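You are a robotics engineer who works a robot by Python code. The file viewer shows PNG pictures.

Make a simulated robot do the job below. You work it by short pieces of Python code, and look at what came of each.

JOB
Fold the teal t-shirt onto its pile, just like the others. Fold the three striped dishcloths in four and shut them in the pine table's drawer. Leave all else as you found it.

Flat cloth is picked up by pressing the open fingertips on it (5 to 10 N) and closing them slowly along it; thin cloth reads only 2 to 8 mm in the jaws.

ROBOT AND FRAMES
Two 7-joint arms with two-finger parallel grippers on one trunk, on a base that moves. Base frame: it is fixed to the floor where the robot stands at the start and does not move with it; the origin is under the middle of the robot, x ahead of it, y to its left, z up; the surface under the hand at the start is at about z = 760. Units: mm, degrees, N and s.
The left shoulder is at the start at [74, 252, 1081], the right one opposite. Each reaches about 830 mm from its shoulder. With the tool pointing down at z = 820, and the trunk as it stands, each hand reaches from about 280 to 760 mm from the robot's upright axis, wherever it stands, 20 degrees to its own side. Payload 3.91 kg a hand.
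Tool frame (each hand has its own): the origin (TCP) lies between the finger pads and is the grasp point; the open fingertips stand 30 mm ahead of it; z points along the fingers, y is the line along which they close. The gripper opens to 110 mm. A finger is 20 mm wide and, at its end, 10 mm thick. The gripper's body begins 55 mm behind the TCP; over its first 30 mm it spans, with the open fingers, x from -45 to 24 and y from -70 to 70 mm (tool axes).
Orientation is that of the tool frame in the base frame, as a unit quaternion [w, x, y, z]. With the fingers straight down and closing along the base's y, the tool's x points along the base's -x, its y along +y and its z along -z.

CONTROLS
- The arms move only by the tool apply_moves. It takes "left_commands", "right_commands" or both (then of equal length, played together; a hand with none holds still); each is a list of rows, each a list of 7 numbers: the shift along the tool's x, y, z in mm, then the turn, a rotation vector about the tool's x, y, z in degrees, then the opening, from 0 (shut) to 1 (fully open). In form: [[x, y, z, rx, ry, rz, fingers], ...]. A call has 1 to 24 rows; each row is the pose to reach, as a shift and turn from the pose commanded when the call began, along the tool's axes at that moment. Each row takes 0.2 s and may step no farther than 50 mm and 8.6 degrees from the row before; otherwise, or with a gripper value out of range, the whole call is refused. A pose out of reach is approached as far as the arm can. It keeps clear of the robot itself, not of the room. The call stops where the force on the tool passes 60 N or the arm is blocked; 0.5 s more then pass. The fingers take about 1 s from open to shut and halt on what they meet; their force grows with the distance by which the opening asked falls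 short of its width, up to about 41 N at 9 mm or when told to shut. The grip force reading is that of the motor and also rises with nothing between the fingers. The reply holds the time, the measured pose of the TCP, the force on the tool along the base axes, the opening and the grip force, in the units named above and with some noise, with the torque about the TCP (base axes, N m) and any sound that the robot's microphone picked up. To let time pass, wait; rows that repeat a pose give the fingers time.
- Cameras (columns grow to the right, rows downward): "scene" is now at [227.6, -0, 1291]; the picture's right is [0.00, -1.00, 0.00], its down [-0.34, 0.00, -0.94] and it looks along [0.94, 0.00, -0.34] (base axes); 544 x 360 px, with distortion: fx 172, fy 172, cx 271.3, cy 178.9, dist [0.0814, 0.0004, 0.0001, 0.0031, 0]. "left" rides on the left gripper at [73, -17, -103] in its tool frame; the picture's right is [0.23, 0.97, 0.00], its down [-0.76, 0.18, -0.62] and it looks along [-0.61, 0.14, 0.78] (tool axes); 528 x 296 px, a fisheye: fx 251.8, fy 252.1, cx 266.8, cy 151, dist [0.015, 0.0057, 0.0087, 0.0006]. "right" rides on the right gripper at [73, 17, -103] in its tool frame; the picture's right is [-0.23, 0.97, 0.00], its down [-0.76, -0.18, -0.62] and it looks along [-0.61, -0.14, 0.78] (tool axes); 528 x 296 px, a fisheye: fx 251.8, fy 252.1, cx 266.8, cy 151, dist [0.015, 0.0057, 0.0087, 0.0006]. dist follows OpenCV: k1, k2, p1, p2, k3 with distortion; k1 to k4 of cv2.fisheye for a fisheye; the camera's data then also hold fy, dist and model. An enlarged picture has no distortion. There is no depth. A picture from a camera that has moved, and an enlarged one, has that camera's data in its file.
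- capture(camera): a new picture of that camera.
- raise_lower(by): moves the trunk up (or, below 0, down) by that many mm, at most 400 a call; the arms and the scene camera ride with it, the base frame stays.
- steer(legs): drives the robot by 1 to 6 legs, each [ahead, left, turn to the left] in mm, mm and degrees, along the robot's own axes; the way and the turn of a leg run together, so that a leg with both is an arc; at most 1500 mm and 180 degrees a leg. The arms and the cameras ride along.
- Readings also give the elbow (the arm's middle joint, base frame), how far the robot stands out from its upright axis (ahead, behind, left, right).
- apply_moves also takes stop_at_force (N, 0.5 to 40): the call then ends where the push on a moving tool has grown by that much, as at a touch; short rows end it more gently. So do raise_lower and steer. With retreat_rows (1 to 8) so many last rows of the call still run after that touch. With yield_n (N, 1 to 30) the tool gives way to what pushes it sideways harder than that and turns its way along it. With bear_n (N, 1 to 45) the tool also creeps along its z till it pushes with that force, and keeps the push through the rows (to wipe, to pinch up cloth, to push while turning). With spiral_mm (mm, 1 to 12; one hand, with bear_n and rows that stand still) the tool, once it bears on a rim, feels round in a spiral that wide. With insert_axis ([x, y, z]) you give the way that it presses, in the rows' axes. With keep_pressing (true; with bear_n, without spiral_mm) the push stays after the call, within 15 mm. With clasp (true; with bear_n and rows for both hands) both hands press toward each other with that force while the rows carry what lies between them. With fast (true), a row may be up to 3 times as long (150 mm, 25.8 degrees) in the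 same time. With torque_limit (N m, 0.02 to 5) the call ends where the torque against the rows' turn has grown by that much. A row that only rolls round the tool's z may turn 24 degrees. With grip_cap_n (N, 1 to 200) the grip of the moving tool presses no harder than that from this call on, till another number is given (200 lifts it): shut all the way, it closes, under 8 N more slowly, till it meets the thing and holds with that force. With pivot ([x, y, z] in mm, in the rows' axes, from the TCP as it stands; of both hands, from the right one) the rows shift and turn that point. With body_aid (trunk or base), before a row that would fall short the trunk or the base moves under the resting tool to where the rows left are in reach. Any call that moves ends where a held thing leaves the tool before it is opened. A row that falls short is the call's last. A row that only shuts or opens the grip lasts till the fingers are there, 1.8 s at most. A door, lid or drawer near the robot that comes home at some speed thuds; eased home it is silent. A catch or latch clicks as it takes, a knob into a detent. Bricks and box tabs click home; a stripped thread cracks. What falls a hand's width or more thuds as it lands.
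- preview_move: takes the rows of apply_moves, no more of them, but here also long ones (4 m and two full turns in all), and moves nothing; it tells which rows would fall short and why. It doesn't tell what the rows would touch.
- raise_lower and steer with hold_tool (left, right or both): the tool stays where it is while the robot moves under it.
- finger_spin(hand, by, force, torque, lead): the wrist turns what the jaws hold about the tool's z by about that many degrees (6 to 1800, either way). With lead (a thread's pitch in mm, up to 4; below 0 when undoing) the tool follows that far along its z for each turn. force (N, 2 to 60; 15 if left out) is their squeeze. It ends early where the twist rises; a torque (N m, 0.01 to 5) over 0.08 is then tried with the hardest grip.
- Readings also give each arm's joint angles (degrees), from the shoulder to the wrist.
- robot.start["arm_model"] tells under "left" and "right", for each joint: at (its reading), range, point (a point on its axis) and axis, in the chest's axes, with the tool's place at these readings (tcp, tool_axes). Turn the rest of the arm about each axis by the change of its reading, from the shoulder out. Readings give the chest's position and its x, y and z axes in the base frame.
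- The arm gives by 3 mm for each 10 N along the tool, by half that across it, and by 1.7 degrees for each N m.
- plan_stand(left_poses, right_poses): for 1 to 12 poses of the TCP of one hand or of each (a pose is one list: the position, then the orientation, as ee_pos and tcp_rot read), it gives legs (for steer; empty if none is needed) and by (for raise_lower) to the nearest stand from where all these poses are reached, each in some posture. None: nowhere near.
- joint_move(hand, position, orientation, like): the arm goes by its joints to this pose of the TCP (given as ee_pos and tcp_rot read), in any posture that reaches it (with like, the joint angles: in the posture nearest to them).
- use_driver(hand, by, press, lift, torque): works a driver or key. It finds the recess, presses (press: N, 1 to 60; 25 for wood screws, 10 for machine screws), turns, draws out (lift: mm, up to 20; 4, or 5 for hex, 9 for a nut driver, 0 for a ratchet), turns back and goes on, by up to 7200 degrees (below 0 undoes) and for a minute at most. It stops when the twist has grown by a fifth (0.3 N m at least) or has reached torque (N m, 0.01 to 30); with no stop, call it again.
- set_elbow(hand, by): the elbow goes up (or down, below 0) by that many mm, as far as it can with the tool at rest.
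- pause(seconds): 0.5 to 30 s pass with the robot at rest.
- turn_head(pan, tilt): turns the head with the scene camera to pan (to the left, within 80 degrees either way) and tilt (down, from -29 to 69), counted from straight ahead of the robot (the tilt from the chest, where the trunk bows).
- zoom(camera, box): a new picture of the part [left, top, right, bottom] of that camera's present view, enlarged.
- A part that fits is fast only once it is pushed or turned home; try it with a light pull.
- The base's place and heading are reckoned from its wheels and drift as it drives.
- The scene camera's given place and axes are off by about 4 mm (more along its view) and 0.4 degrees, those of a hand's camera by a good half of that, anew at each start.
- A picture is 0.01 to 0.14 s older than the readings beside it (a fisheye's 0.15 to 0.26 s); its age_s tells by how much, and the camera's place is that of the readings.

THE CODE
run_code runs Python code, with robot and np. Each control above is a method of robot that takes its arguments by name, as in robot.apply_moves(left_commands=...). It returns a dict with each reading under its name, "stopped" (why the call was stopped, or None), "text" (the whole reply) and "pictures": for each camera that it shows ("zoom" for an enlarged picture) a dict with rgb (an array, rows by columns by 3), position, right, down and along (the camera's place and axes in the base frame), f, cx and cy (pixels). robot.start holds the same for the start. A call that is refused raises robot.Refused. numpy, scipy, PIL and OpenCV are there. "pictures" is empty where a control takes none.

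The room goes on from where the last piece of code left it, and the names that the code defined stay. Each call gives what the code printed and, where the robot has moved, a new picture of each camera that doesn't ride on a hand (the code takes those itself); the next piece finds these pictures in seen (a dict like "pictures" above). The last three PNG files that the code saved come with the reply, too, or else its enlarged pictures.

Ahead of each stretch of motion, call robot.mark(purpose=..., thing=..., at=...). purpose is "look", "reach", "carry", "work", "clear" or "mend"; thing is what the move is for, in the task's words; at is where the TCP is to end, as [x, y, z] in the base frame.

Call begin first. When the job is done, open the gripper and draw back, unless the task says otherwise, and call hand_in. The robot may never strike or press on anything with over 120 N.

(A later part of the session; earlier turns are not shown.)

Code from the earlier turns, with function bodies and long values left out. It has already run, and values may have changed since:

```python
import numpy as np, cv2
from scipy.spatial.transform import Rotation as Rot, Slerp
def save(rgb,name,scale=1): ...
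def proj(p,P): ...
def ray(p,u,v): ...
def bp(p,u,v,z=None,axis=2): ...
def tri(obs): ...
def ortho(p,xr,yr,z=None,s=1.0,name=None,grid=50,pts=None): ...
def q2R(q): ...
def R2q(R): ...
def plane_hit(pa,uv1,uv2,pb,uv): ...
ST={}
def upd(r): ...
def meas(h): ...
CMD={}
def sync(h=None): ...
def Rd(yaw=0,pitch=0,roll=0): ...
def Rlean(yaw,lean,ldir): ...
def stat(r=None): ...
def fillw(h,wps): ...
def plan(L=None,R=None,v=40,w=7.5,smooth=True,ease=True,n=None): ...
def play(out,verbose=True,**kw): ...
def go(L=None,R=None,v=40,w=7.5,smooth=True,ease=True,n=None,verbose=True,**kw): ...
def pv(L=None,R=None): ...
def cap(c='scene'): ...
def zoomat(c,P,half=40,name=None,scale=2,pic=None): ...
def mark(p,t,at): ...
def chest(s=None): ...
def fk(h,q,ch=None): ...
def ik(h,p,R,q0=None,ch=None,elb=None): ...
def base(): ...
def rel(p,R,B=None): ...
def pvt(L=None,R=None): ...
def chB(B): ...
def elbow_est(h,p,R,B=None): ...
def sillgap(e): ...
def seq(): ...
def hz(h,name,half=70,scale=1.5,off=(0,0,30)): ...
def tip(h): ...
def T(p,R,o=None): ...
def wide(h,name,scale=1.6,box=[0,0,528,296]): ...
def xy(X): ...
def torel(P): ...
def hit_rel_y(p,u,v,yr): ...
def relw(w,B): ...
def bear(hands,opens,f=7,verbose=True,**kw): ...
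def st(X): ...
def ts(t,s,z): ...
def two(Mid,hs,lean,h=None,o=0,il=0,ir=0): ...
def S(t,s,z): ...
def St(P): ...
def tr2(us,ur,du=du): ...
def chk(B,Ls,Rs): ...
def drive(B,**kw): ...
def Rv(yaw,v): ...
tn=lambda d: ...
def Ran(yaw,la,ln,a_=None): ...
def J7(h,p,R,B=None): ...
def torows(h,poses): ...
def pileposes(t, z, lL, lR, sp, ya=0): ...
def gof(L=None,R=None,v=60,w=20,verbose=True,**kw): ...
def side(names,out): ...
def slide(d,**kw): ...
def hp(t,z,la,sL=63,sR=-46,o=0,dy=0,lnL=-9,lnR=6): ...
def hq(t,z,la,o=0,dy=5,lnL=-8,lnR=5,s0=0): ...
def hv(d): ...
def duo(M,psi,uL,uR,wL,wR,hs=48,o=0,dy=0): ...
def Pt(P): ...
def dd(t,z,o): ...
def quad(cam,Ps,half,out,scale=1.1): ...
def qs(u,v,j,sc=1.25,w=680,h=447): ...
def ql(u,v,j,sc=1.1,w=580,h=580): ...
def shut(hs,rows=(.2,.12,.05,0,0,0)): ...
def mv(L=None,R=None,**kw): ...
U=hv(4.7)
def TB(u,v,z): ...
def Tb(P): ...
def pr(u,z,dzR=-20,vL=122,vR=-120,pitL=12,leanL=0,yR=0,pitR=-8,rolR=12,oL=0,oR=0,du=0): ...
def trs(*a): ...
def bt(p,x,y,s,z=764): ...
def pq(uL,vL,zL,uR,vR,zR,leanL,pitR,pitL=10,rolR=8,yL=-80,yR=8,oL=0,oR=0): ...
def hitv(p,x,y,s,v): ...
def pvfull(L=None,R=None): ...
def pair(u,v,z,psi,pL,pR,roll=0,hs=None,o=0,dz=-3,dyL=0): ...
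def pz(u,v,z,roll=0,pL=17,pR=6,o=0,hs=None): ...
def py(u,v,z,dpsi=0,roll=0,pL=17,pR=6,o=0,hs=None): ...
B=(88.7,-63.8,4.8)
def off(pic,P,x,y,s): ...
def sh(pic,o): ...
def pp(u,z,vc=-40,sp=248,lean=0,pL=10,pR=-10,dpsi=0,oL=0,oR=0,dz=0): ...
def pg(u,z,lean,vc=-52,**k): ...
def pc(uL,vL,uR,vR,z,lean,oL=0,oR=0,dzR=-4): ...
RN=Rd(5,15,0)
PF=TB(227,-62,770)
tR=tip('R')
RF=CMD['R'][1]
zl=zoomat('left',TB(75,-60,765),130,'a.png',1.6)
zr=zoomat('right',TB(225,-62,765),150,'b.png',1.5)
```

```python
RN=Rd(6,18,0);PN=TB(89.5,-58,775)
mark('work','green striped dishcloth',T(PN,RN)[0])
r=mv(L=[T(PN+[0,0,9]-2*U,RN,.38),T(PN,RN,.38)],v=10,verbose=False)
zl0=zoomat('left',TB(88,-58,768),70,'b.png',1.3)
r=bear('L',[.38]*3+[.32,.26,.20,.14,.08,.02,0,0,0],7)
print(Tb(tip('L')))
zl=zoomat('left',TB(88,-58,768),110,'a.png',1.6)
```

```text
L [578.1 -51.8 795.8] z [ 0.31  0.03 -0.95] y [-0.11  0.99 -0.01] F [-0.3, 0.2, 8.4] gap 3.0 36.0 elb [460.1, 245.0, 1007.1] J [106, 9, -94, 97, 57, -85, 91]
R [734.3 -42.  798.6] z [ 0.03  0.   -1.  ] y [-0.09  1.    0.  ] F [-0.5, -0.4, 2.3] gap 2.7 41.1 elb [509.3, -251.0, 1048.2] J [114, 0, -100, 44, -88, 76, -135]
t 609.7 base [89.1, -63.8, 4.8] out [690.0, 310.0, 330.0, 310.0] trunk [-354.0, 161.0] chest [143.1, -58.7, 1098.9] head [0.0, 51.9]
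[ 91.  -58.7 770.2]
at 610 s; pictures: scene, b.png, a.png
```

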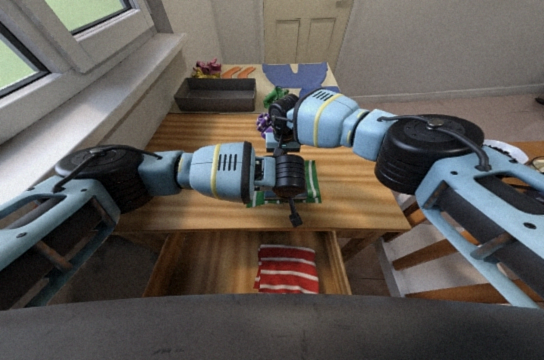

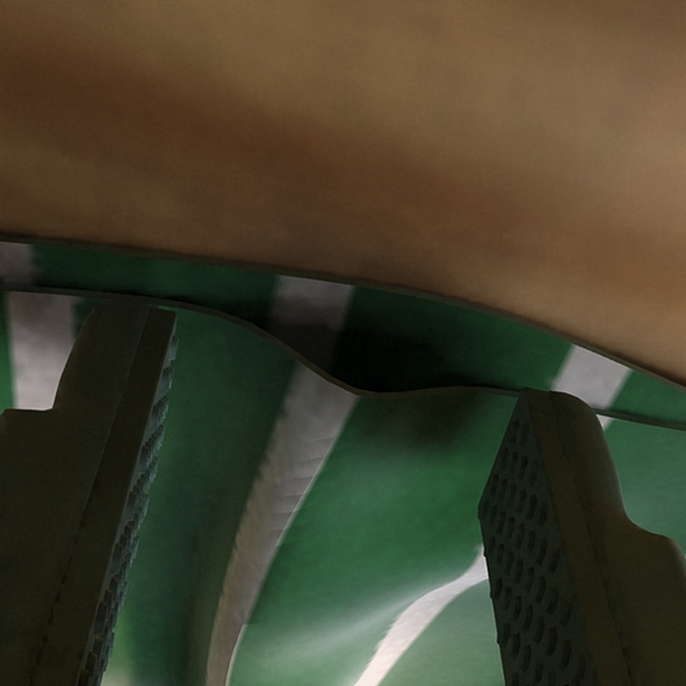

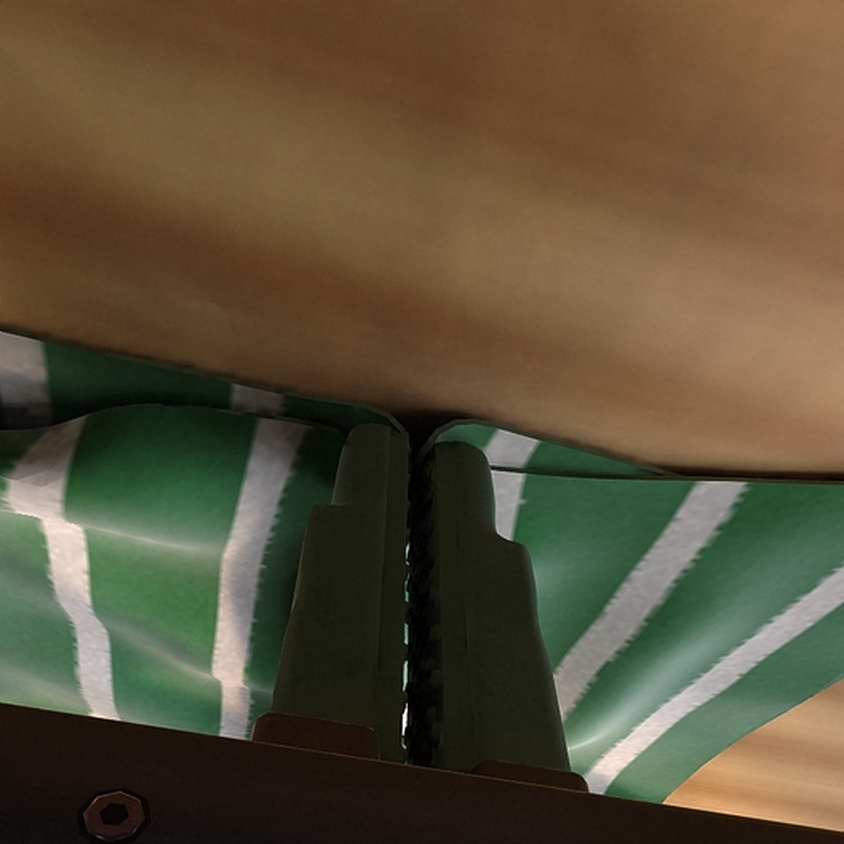

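```python
sync();tL,tR=tip('L'),tip('R');HS=np.linalg.norm((tL-tR)[:2])/2
M0=Tb((tL+tR)/2);ps0=np.degrees(np.arctan2(*(tR-tL)[[1,0]]));print(M0,ps0,HS)
W1=[pair(M0[0]-2,M0[1],803,ps0,18,2,dyL=2,hs=HS+1,dz=0),pair(M0[0]-10,M0[1],852,ps0,18,3,dyL=1,hs=HS+2),pair(M0[0]-22,M0[1],915,ps0,18,4,hs=HS+2)]
W2=[pair(115,-62,928,-20,19,4,hs=HS+2),pair(70,-66,928,-52,20,4,hs=HS+2),pair(15,-72,924,-85.3,19,5,hs=HS+2,dz=0)]
for w in W1[-1:]+W2: chk(B,[w[0]],[w[1]])
mark('work','green striped dishcloth',W1[-1][0][0])
r=mv(L=[w[0] for w in W1],R=[w[1] for w in W1],v=18,verbose=False)
zl=zoomat('left',TB(70,-58,850),130,'a.png',1.3)
print(r['bad'] if 'bad' in r else '',ST if False else '');stat()
```

```text
[165.5 -60.3 770.9] 3.531253786366181 74.47415274685483
(88.7, -63.8, 4.8) L d437 w(406,-27) sg232 | R d584 w(611,-32)
(88.7, -63.8, 4.8) L d389 w(388,29) sg196 | R d544 w(577,-58)
(88.7, -63.8, 4.8) L d363 w(394,90) sg164 | R d471 w(510,-88)
(88.7, -63.8, 4.8) L d382 w(421,105) sg158 | R d385 w(421,-100)
False 
L [555.1 -53.2 937. ] z [ 0.3   0.02 -0.95] y [-0.06  1.    0.  ] F [0.4, 0.7, 0.1] gap 3.0 35.0 elb [468.9, 248.0, 1080.9] J [118, 9, -83, 105, 71, -98, 91]
R [714.  -44.  939.1] z [ 0.07  0.01 -1.  ] y [-0.06  1.    0.  ] F [-0.3, -0.3, -0.2] gap 2.1 40.8 elb [513.0, -290.9, 1128.0] J [127, 6, -95, 60, -84, 86, -125]
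t 612.2 base [89.1, -63.7, 4.8] out [670.0, 300.0, 330.0, 340.0] trunk [-354.0, 161.0] chest [143.4, -58.7, 1099.6] head [0.0, 51.9]
at 613 s; pictures: scene, a.png
```

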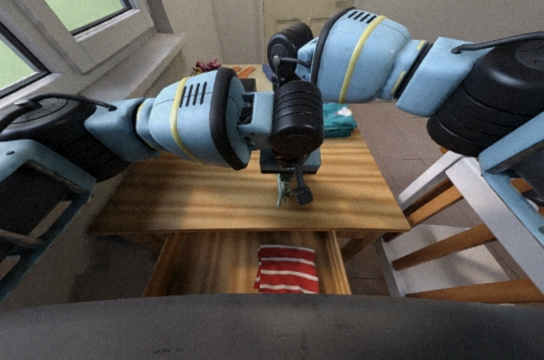

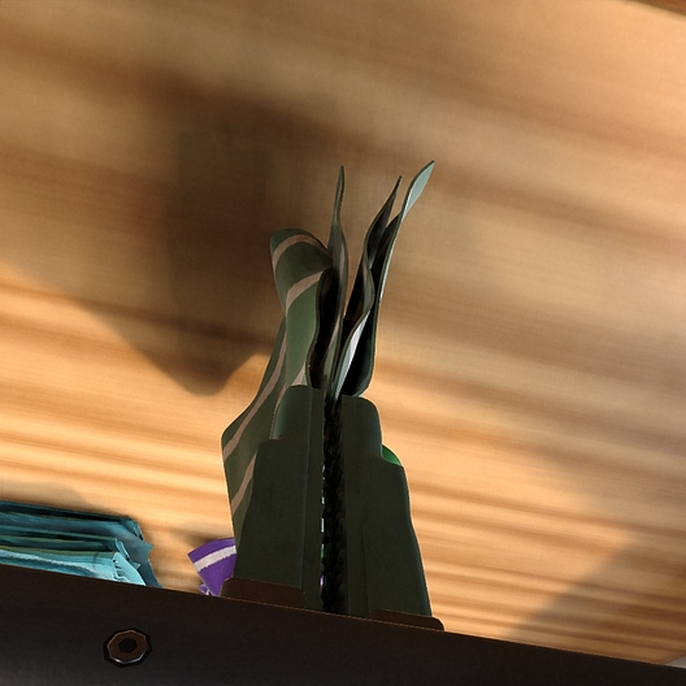

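```python
mark('carry','green striped dishcloth',W2[-1][0][0])
r=mv(L=[w[0] for w in W2],R=[w[1] for w in W2],v=26,w=6.5)
zl=zoomat('left',TB(15,-40,850),150,'a.png',1.3);zr=zoomat('right',TB(15,-110,850),150,'b.png',1.3)
zs=zoomat('scene',TB(15,-72,850),150,'c.png',1.7)
def py(u,v,z,dpsi=0,roll=0,pL=17,pR=5,o=0,hs=None): return pair(u,v,z,-85.3+dpsi,pL,pR,roll=roll,hs=HS+2.5 if hs is None else hs,dz=0,o=o)
def wallgap(e): return (470+(e[0]-470)*0.082)-e[1]
for B2 in [(-70,-280,35),(-60,-250,30),(-80,-240,30)]:
    for w in [py(-315,125,850),py(-290,130,796),py(-160,145,679,0,-6),py(-62,150,663,0,18),py(-37,150,696,0,24)]:
        chk(B2,[w[0]],[w[1]]);e,_=elbow_est('L',w[0][0],w[0][1],B2);e2,_=elbow_est('R',w[1][0],w[1][1],B2);print('    ',e.round(),round(wallgap(e)),e2.round())
```

```text
L [505.8  14.6 947.1] z [ 0.02 -0.32 -0.95] y [ 1.    0.08 -0.01] F [0.0, -0.2, 0.4] gap 3.0 35.2 elb [424.8, 366.0, 1062.1] J [113, 31, -75, 117, 92, -84, -4]
R [ 518.7 -144.   950.3] z [ 0.   -0.08 -1.  ] y [ 1.    0.08 -0.  ] F [0.1, -0.1, -0.1] gap 2.1 41.0 elb [481.0, -432.9, 1173.1] J [137, 31, -100, 117, -77, 87, -6]
t 617.4 base [89.1, -63.8, 4.8] out [480.0, 300.0, 460.0, 470.0] trunk [-354.0, 161.0] chest [143.7, -58.7, 1099.1] head [0.0, 51.9]
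(-70, -280, 35) L d413 w(482,296) sg130 | R d488 w(382,124)
     [-145.  302. 1072.] 118 [ 361. -201. 1077.]
(-70, -280, 35) L d444 w(506,287) sg111 | R d503 w(406,116)
     [-120.  297. 1042.] 124 [ 364. -207. 1048.]
(-70, -280, 35) L d609 w(645,223) sg178 | R d595 w(545,52)
     [ 46. 212. 982.] 223 [ 355. -217.  987.]
(-70, -280, 35) L d626 w(654,221) sg203 | R d611 w(555,51)
     [ 66. 188. 970.] 249 [ 338. -208.  974.]
(-70, -280, 35) L d619 w(656,217) sg193 | R d603 w(558,49)
     [ 61. 199. 983.] 238 [ 351. -213.  987.]
(-60, -250, 30) L d366 w(431,316) sg114 | R d475 w(346,136)
     [-135.  338. 1071.] 82 [ 365. -197. 1077.]
(-60, -250, 30) L d397 w(456,309) sg89 | R d491 w(371,130)
     [-111.  335. 1042.] 87 [ 368. -204. 1048.]
(-60, -250, 30) L d566 w(600,257) sg115 | R d586 w(515,78)
     [ 39. 276. 982.] 159 [ 362. -217.  987.]
(-60, -250, 30) L d583 w(608,256) sg128 | R d602 w(524,78)
     [ 52. 262. 969.] 174 [ 348. -208.  974.]
(-60, -250, 30) L d576 w(611,252) sg123 | R d594 w(528,76)
     [ 51. 268. 982.] 167 [ 358. -213.  986.]
(-80, -240, 30) L d375 w(443,297) sg112 | R d468 w(358,117)
     [-131.  348. 1071.] 73 [ 359. -202. 1077.]
(-80, -240, 30) L d407 w(468,291) sg86 | R d484 w(383,111)
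     [-109.  344. 1042.] 79 [ 361. -208. 1048.]
(-80, -240, 30) L d577 w(612,239) sg118 | R d585 w(527,60)
     [ 39. 273. 982.] 162 [ 352. -217.  987.]
(-80, -240, 30) L d594 w(621,237) sg133 | R d601 w(537,60)
     [ 52. 257. 969.] 179 [ 337. -208.  973.]
(-80, -240, 30) L d587 w(623,233) sg128 | R d594 w(540,58)
     [ 52. 264. 982.] 172 [ 347. -213.  986.]
at 618 s; pictures: scene, a.png, b.png, c.png
```

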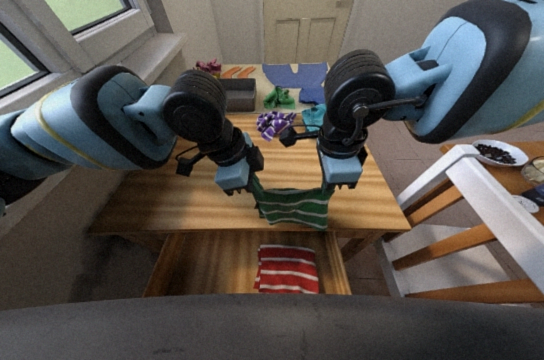

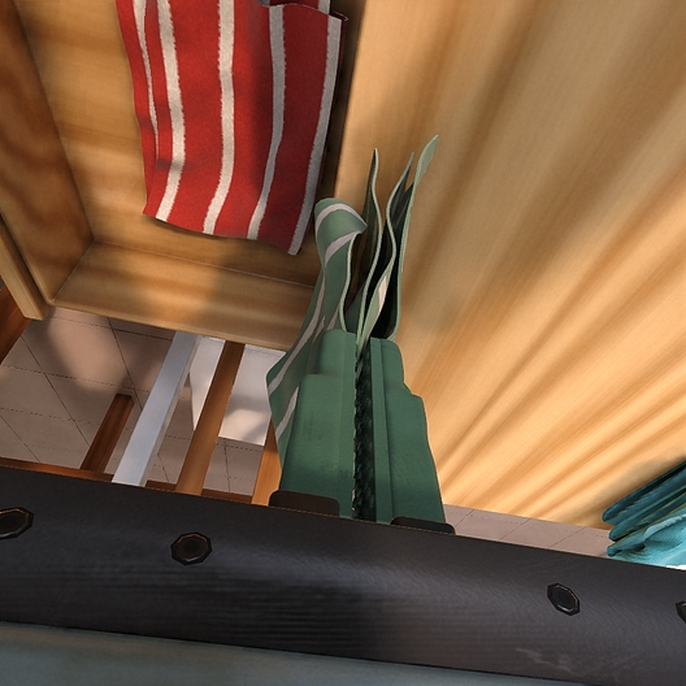

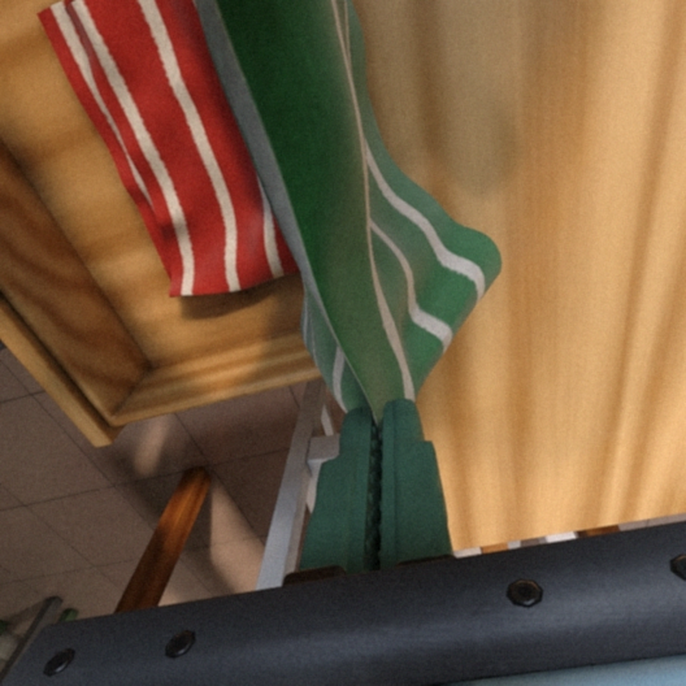

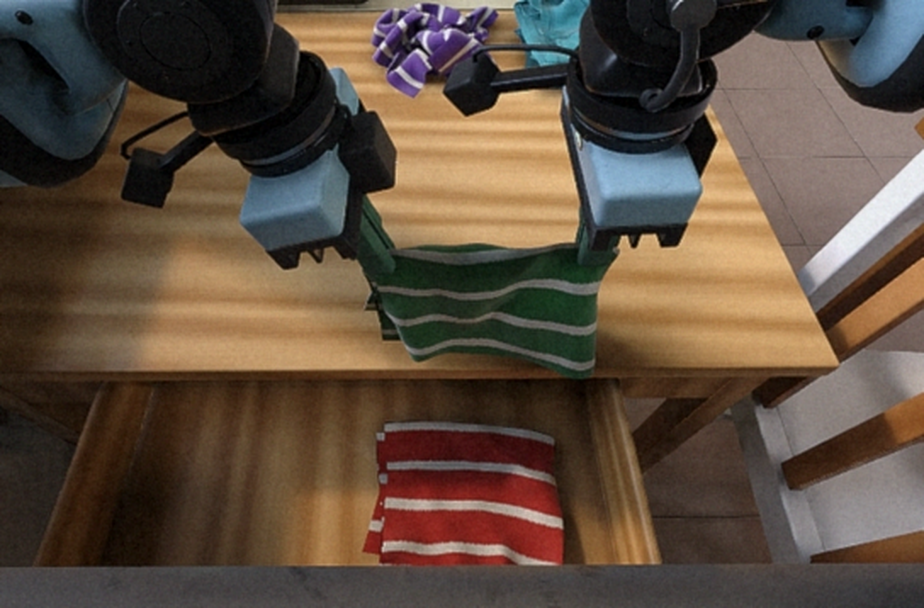

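```python
mark('carry','green striped dishcloth',py(-315,125,850)[0][0])
r=drive((-62,-266,32))
print(r['stopped'],Tb(tip('L')),Tb(tip('R')))
zs=robot.zoom(camera='scene',box=[0,0,300,360])['pictures']['zoom'];save(zs['rgb'],'a.png',1.6)
zl=wide('L','b.png',1.5)
```

```text
L [272.2  -7.  947.2] z [ 0.17 -0.27 -0.95] y [ 0.85  0.52 -0.  ] F [0.1, -0.3, 0.4] gap 3.0 35.2 elb [40.1, 270.1, 1060.8] J [113, 31, -75, 117, 91, -83, -4]
R [ 356.  -142.4  950.5] z [ 0.05 -0.07 -1.  ] y [0.85 0.53 0.  ] F [0.2, -0.2, -0.1] gap 2.1 40.6 elb [454.0, -416.0, 1173.0] J [137, 31, -100, 117, -78, 87, -5]
t 620.0 base [-63.0, -262.3, 31.9] out [480.0, 310.0, 460.0, 470.0] trunk [-353.0, 161.0] chest [-16.3, -237.3, 1099.1] head [0.0, 51.9]
None [-214.7    3.3  921.6] [-145.1 -132.9  923.6]
at 621 s; pictures: scene, a.png, b.png
```

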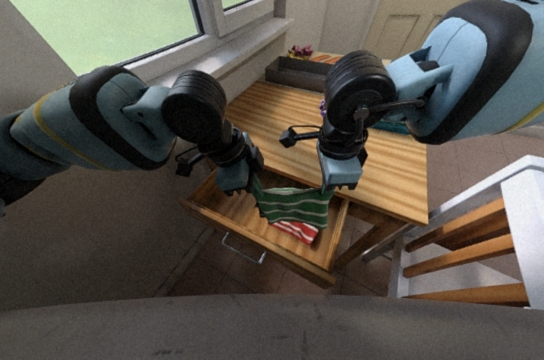

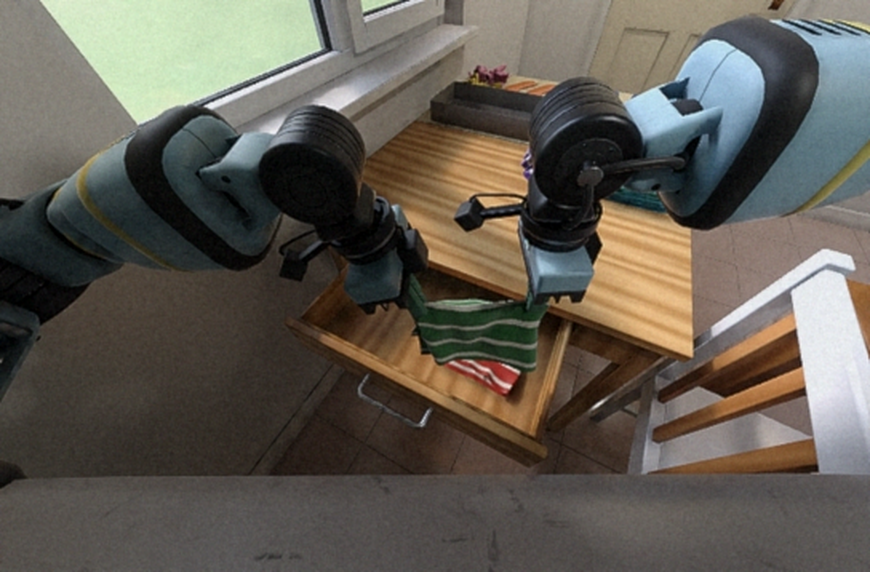

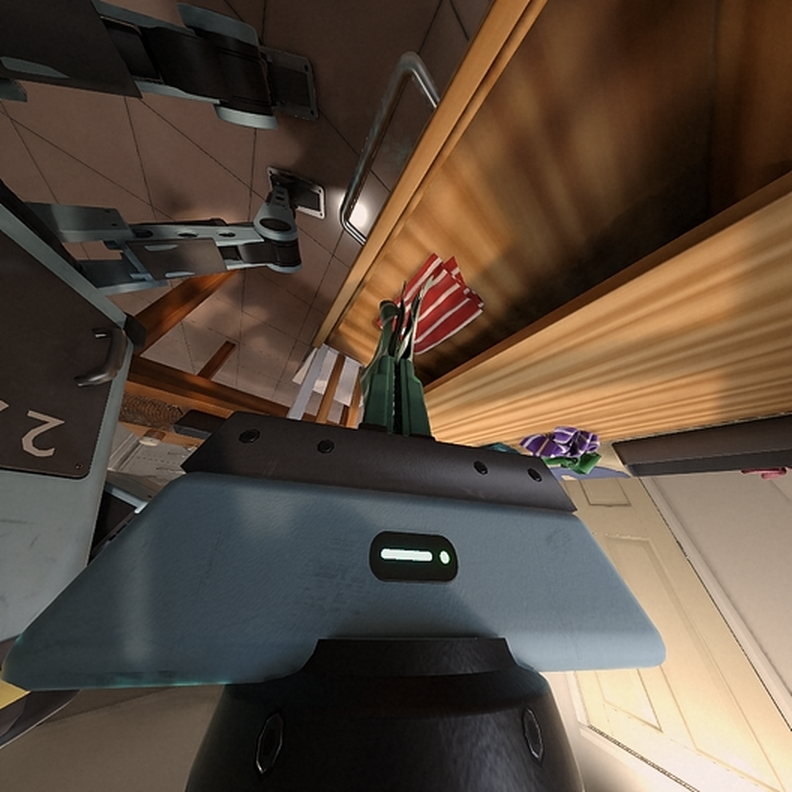

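```python
print('skirting',[bp(zs,x/1.6,y/1.6,0).round() for x,y in [(272,470),(340,380)]])
print('front',bt(zs,287,322,1.6,735),bt(zs,546,453,1.6,735),'table corner',bt(zs,693,358,1.6,762),'handle',bt(zs,358,393,1.6,677),bt(zs,422,427,1.6,677))
print('left cam handle',bt(zl,410,60,1.5,677),bt(zl,346,220,1.5,677))
b,hb=base();B2=(b[0],b[1],hb)
WA=[py(-235,-5,915,18,0,18),py(-295,70,895,6,0,16),py(-326,118,858,0,0,15),py(-326,124,822,0,0,15)]
WB=[py(-298,126,817,0,0,15),py(-268,130,812,0,0,15),py(-240,136,802,0,0,15),py(-212,140,778,0,0,15),py(-190,143,742,0,-3,15),py(-174,145,704,0,-6,15),py(-160,147,679,0,-6,15),py(-132,149,667,0,0,15),py(-98,150,663,0,9,15),py(-68,150,663,0,18,15)]
for w in WA+WB[::3]:
    e,_=elbow_est('L',w[0][0],w[0][1],B2);chk(B2,[w[0]],[w[1]]);print('   ',e.round(),round(wallgap(e)))
print(pvfull(L=[w[0] for w in WA+WB],R=[w[1] for w in WA+WB]))
```

```text
skirting [array([-98., 431.,   0.]), array([275., 456.,  -0.])]
front [-257.  293.  735.] [-248. -233.  735.] table corner [   8. -419.  762.] handle [-297.  102.  677.] [-293.  -37.  677.]
left cam handle [-306.  108.  677.] [-302.  -29.  677.]
(np.float64(-63.0), np.float64(-262.3), 31.9) L d360 w(421,175) sg165 | R d395 w(388,-24)
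    [ -35.  304. 1107.] 125
(np.float64(-63.0), np.float64(-262.3), 31.9) L d358 w(428,255) sg146 | R d437 w(358,73)
    [-108.  318. 1097.] 104
(np.float64(-63.0), np.float64(-262.3), 31.9) L d368 w(434,302) sg126 | R d476 w(346,132)
    [-146.  319. 1077.] 100
(np.float64(-63.0), np.float64(-262.3), 31.9) L d376 w(437,308) sg109 | R d485 w(349,138)
    [-148.  318. 1057.] 101
(np.float64(-63.0), np.float64(-262.3), 31.9) L d400 w(462,297) sg108 | R d492 w(375,127)
    [-121.  318. 1054.] 104
(np.float64(-63.0), np.float64(-262.3), 31.9) L d486 w(545,270) sg107 | R d534 w(458,100)
    [ -42.  302. 1035.] 126
(np.float64(-63.0), np.float64(-262.3), 31.9) L d581 w(615,242) sg141 | R d595 w(527,72)
    [ 40. 250. 983.] 185
(np.float64(-63.0), np.float64(-262.3), 31.9) L d592 w(617,241) sg151 | R d607 w(530,73)
    [ 47. 239. 970.] 196
every row is in reach
at 621 s; pictures: scene
```

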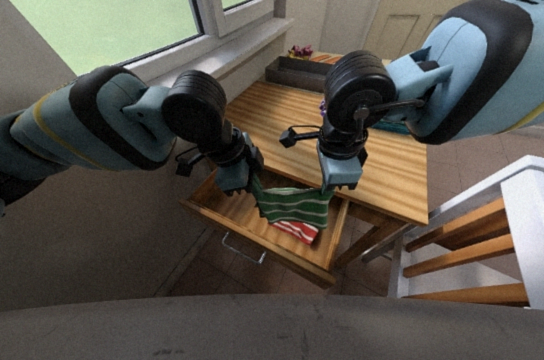

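```python
mark('carry','green striped dishcloth',WA[-1][0][0])
r=mv(L=[w[0] for w in WA],R=[w[1] for w in WA],v=28)
zl=zoomat('left',TB(-315,160,740),130,'a.png',1.3);zr=zoomat('right',TB(-305,80,740),170,'b.png',1.3)
zs=zoomat('scene',TB(-300,120,760),150,'c.png',1.7)
```

```text
L [149.2 180.2 848.1] z [ 0.02 -0.25 -0.97] y [ 1.    0.08 -0.  ] F [-0.1, -0.6, 0.1] gap 3.0 35.8 elb [-151.0, 315.1, 1034.0] J [98, 64, -74, 119, 93, -84, -64]
R [161.6  22.9 848.7] z [ 0.01 -0.09 -1.  ] y [1.   0.09 0.  ] F [0.2, 0.0, 0.3] gap 2.1 40.5 elb [348.1, -188.8, 1123.9] J [128, -12, -105, 92, -80, 77, 39]
t 624.5 base [-63.2, -262.6, 31.9] out [500.0, 300.0, 610.0, 320.0] trunk [-353.0, 161.0] chest [-16.3, -237.6, 1099.9] head [0.0, 51.9]
at 625 s; pictures: scene, a.png, b.png, c.png
```

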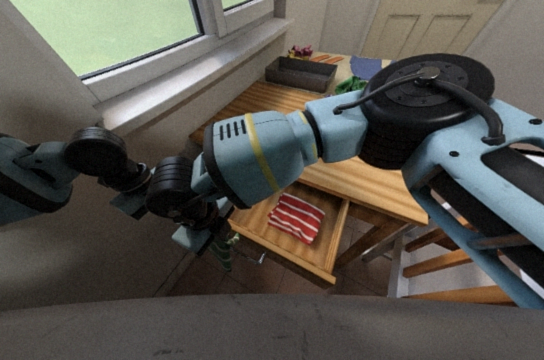

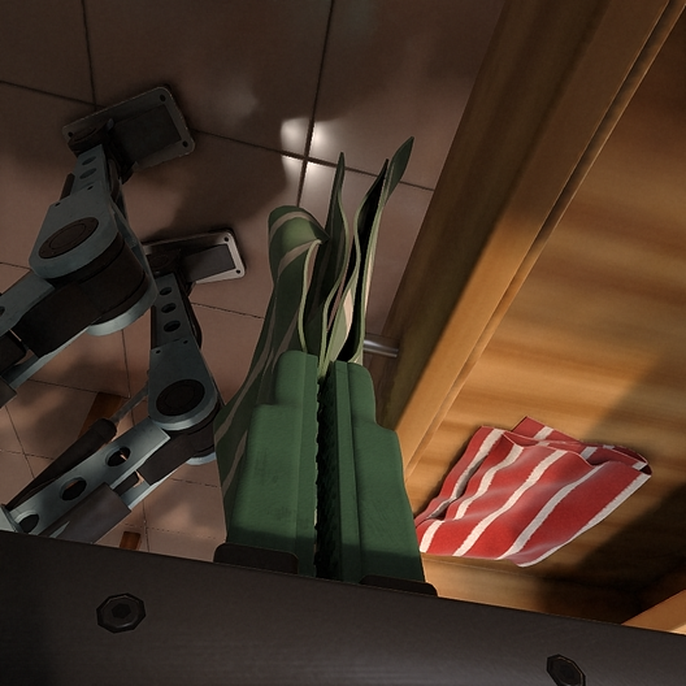

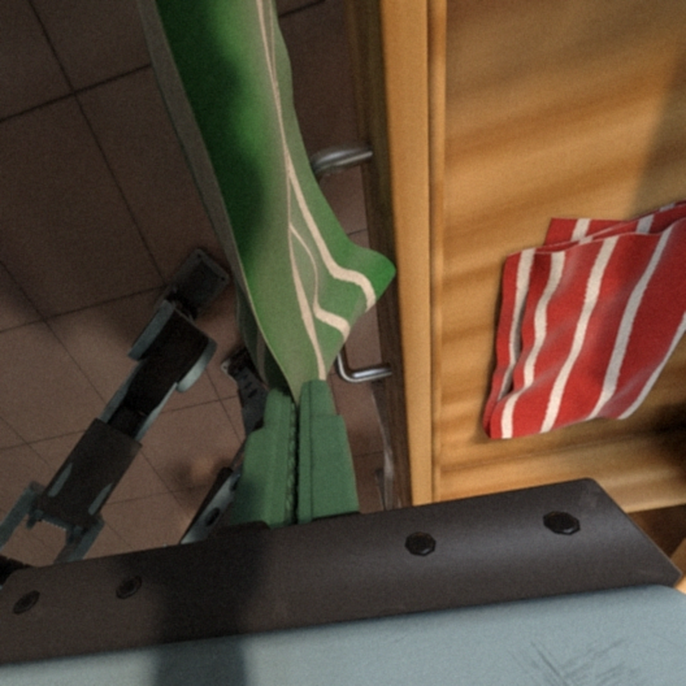

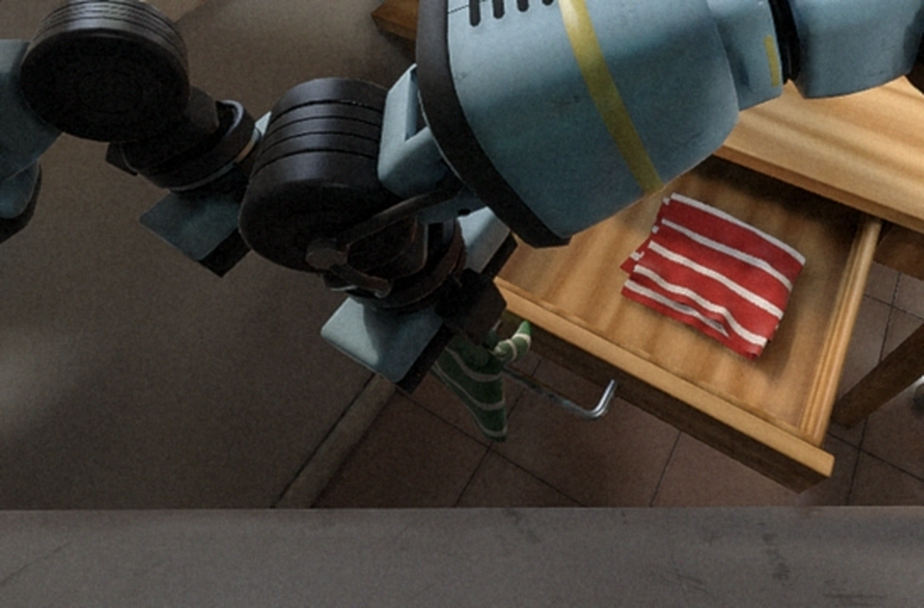

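```python
WB=[py(-328,116,811,0,0,15),py(-300,120,808,0,0,15),py(-270,128,808,0,0,15),py(-240,133,801,0,0,15),py(-212,135,778,0,0,15),py(-190,136,742,0,-3,14),py(-174,136,704,0,-6,14),py(-160,136,679,0,-6,13),py(-132,136,667,0,0,13),py(-98,136,663,0,9,13),py(-66,136,663,0,18,13)]
WB=[py(-326,122,812,0,0,15)]+WB[1:]
mark('carry','green striped dishcloth',WB[-1][0][0])
r=mv(L=[w[0] for w in WB],R=[w[1] for w in WB],v=18)
za=zoomat('scene',TB(-120,130,660),130,'a.png',1.7)
zb=zoomat('right',TB(-110,90,650),150,'b.png',1.4)
zc=zoomat('left',TB(-115,200,650),100,'c.png',1.5)
```

```text
L [399.6 212.3 688.1] z [ 0.32 -0.19 -0.93] y [0.94 0.15 0.3 ] F [-0.4, -0.3, 0.3] gap 3.0 34.7 elb [41.1, 231.1, 945.0] J [92, 25, -77, 59, 79, -58, -85]
R [411.6  55.3 688.4] z [ 0.32 -0.06 -0.95] y [0.94 0.11 0.31] F [0.0, 0.5, 0.6] gap 2.1 41.1 elb [354.1, -202.1, 1022.0] J [111, -10, -123, 54, -98, 65, 10]
t 629.9 base [-63.2, -262.6, 31.9] out [690.0, 300.0, 440.0, 320.0] trunk [-353.0, 161.0] chest [-16.3, -237.4, 1099.3] head [0.0, 51.9]
at 630 s; pictures: scene, a.png, b.png, c.png
```

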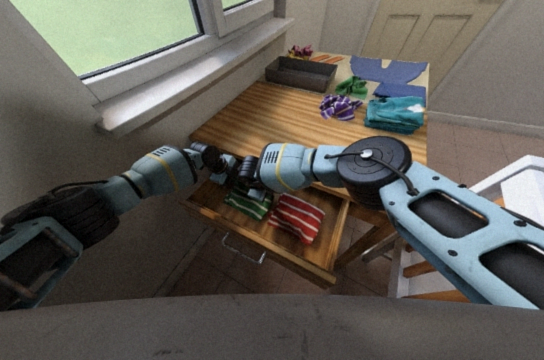

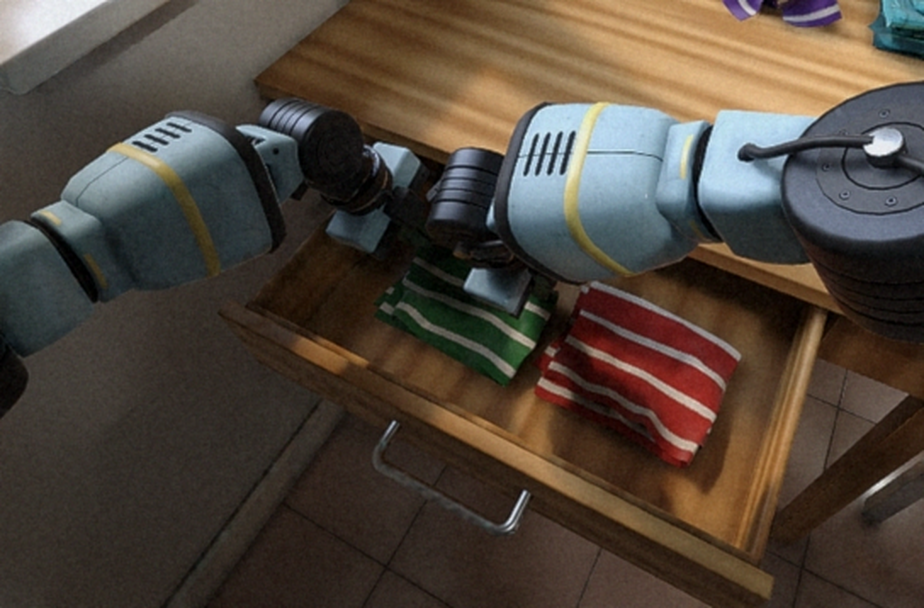

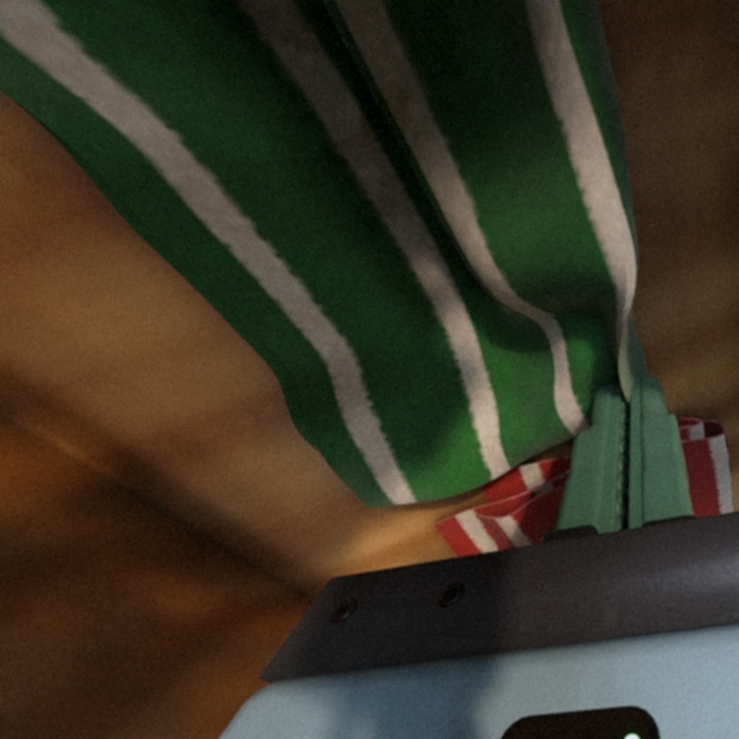

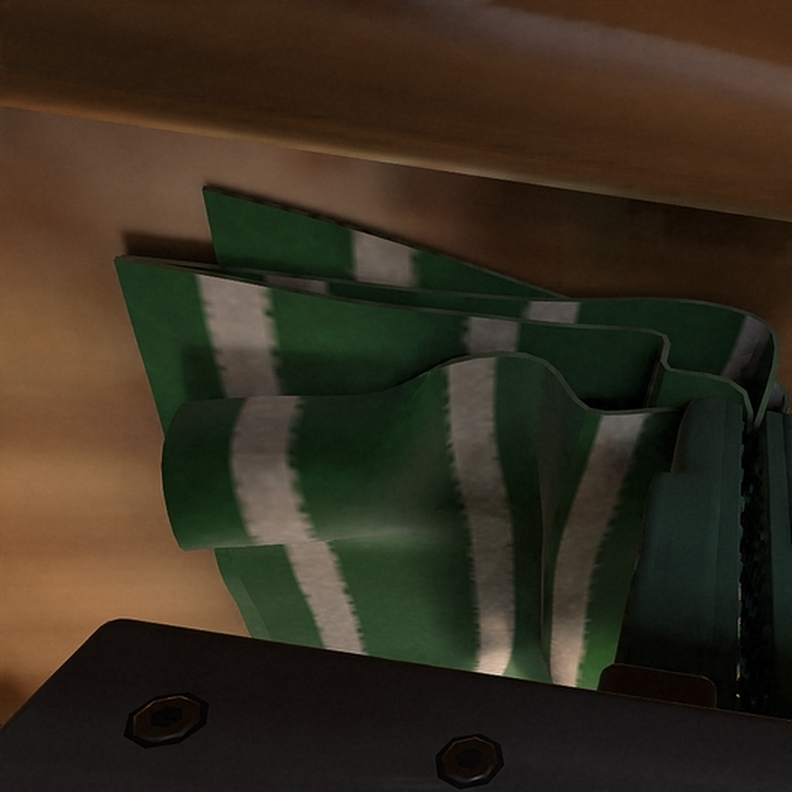

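```python
k=dict(pL=13)
W11=[py(-62,136,663,0,19,o=.08,**k),py(-57,136,664,0,21,o=.16,**k),py(-51,136,668,0,23,o=.24,**k),py(-45,136,680,0,24,o=.30,**k),py(-41,136,696,0,24,o=.32,**k),py(-44,135,720,0,20,o=.34,**k),py(-56,132,752,0,14,o=.36,**k),py(-76,126,790,0,8,o=.36,**k)]
print(pvt(L=[w[0] for w in W11],R=[w[1] for w in W11]))
mark('clear','green striped dishcloth',W11[-1][0][0])
r=play({'L':[w[0] for w in W11],'R':[w[1] for w in W11]})
za=zoomat('scene',TB(-110,110,650),110,'a.png',1.8)
zb=zoomat('right',TB(-110,100,645),130,'b.png',1.5)
zc=zoomat('left',TB(-110,150,645),130,'c.png',1.5)
```

```text
every row is in reach
L [395.2 202.3 815.8] z [ 0.15 -0.21 -0.97] y [0.99 0.11 0.13] F [0.4, 0.0, 0.5] gap 39.9 0.0 elb [57.0, 247.1, 1009.9] J [104, 26, -77, 66, 85, -79, -79]
R [407.   44.8 816.3] z [ 0.14 -0.08 -0.99] y [0.99 0.09 0.14] F [0.3, -0.3, 0.5] gap 40.2 0.1 elb [395.1, -236.0, 1091.9] J [122, -1, -110, 67, -87, 78, 5]
t 632.5 base [-63.2, -262.6, 31.9] out [700.0, 300.0, 440.0, 310.0] trunk [-353.0, 161.0] chest [-16.2, -237.3, 1099.5] head [0.0, 51.9]
at 632 s; pictures: scene, a.png, b.png, c.png
```

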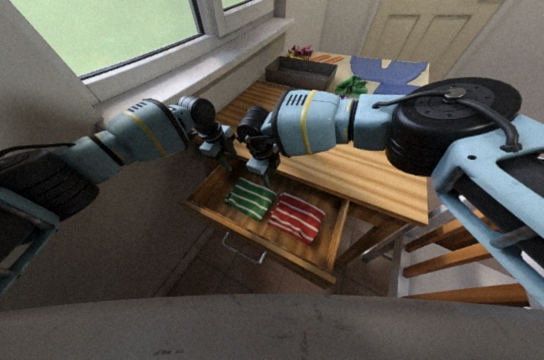

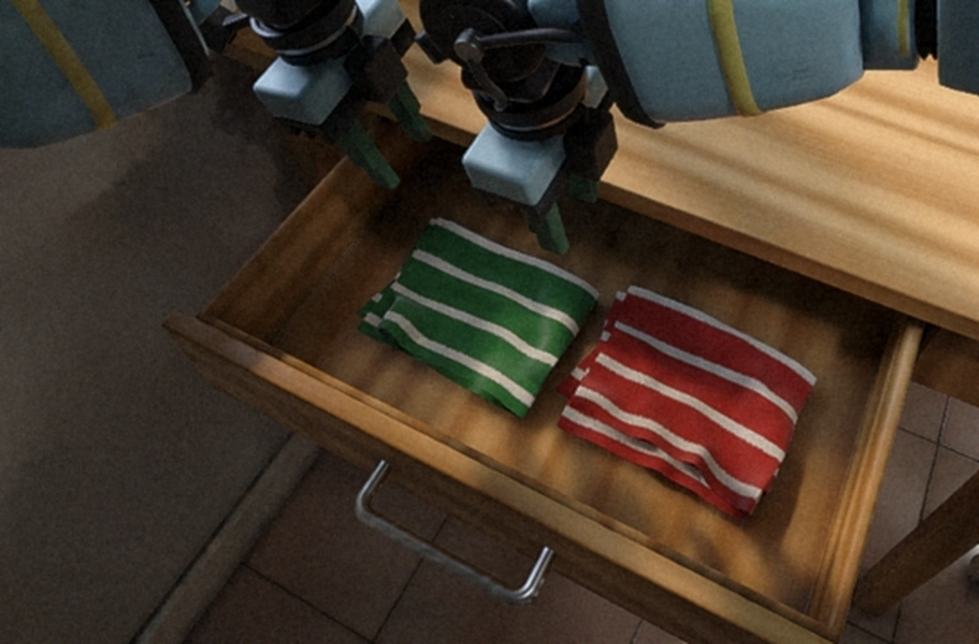

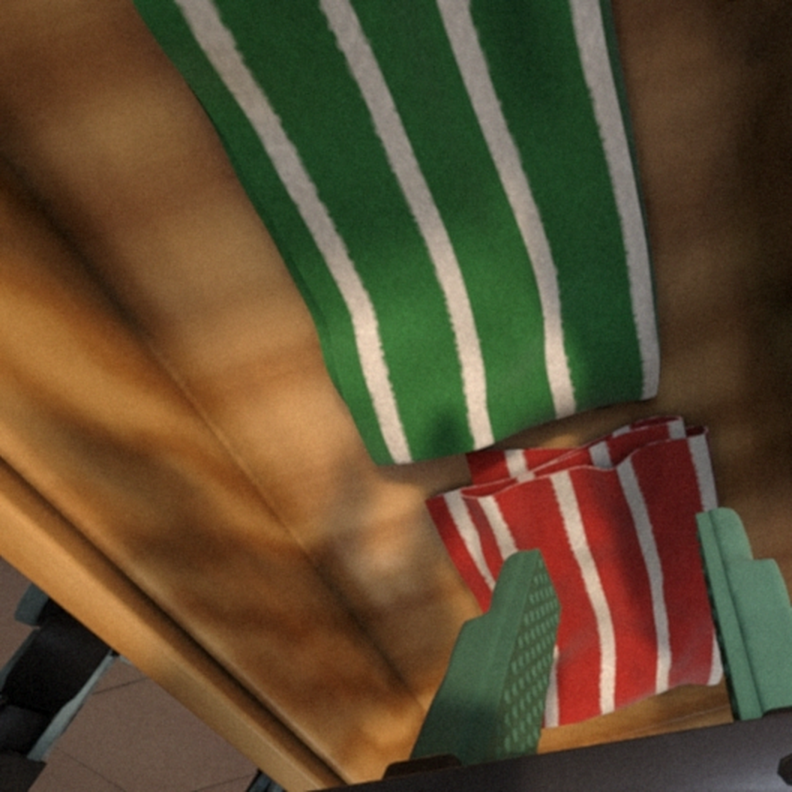

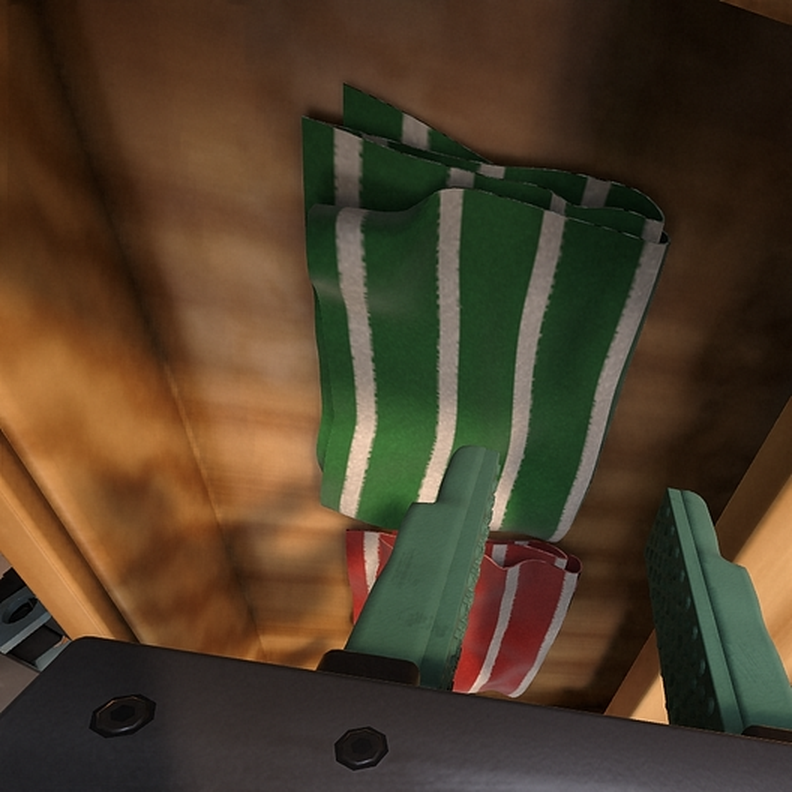

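```python
za=zoomat('scene',TB(-150,190,650),45,'a.png',1.9)
zc=zoomat('left',TB(-145,195,648),55,'c.png',1.6)
zb=wide('R','b.png',1.6)
```

```text
at 632 s; pictures: a.png, c.png, b.png
```

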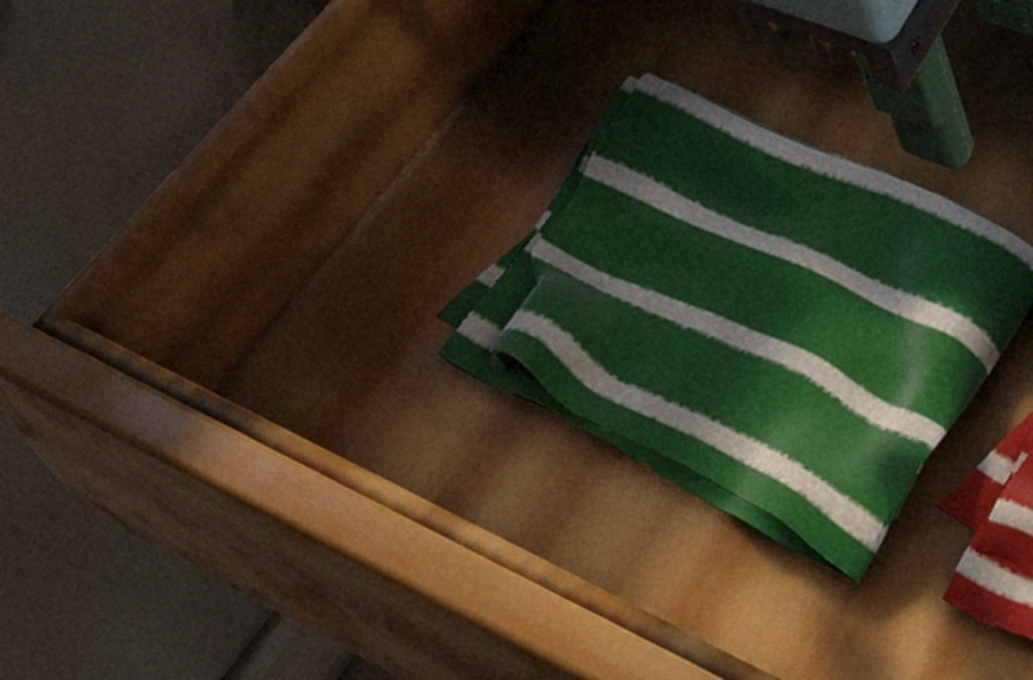

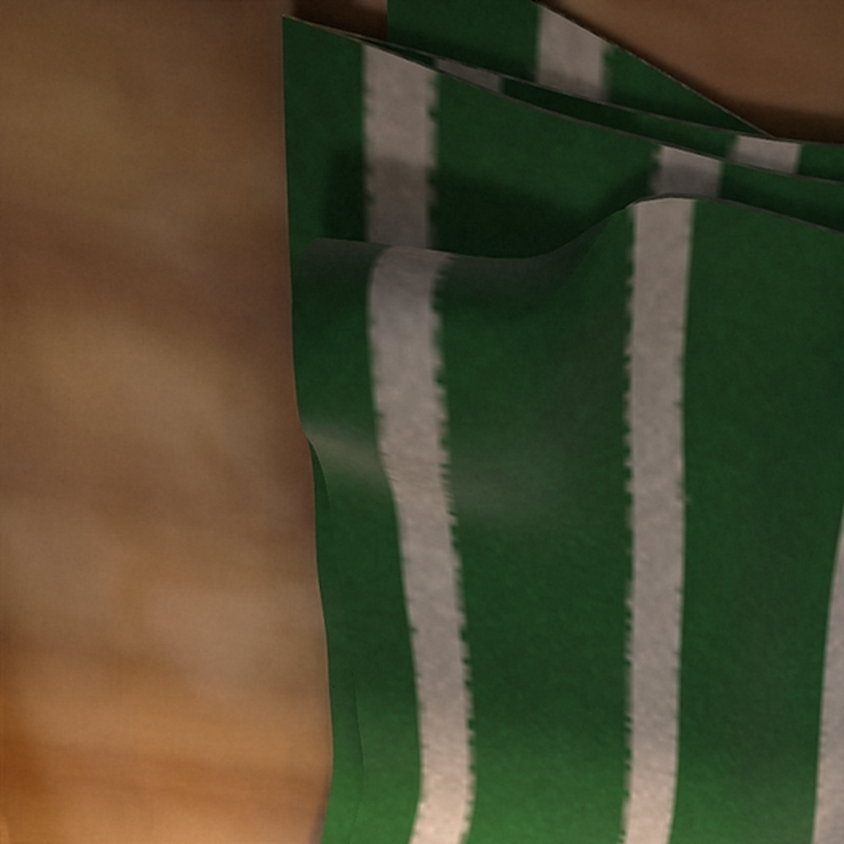

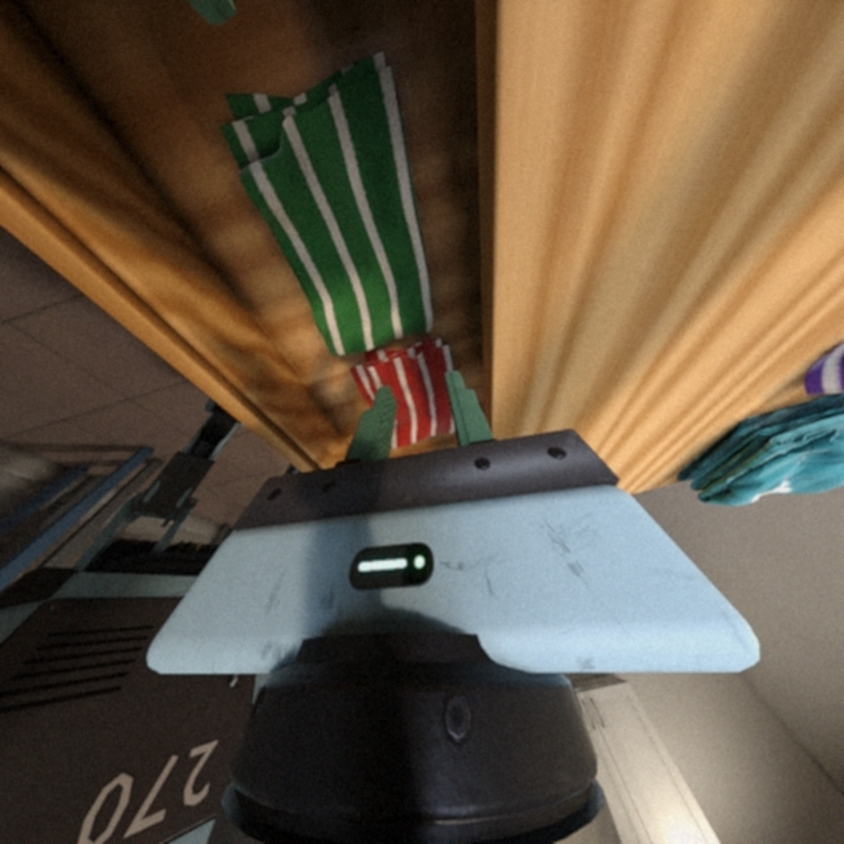

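```python
def pre(w,Bn):
    b,hb=base();Q=Rot.from_euler('z',hb-Bn[2],degrees=True)
    return (Q.apply(w[0]-np.array([Bn[0],Bn[1],0]))+np.array([b[0],b[1],0]),Q*w[1],w[2])
B3=(78,-92,20)
HR=T(TB(372,-70,880),Rd(14,28,0),.34);HL=T(TB(70,95,890),Rd(-82,22,4),.3)
chk(B3,[HL],[HR])
for P in [TB(400,-25,770),TB(430,-115,770)]:
    for pit in (20,30): chk(B3,[],[T(P,Rd(14,pit,0))])
a,b_=pre(HL,B3),pre(HR,B3)
print(Tb(a[0]),Tb(b_[0]))
midL=T(TB(-105,135,850),Rd(-78,18,6),.33);midR=T(TB(-10,0,860),Rd(-35,16,8),.35)
print(pvt(L=[midL,a],R=[midR,b_]))
```

```text
(78, -92, 20) L d468 w(514,101) sg130 | R d590 w(659,-210)
(78, -92, 20) R d669 w(725,-177)
(78, -92, 20) R d639 w(691,-173)
(78, -92, 20) R d670 w(730,-271)
(78, -92, 20) R d639 w(696,-268)
[-131.2   43.4  915. ] [191.  -69.6 903.8]
every row is in reach
at 632 s; pictures: scene
```

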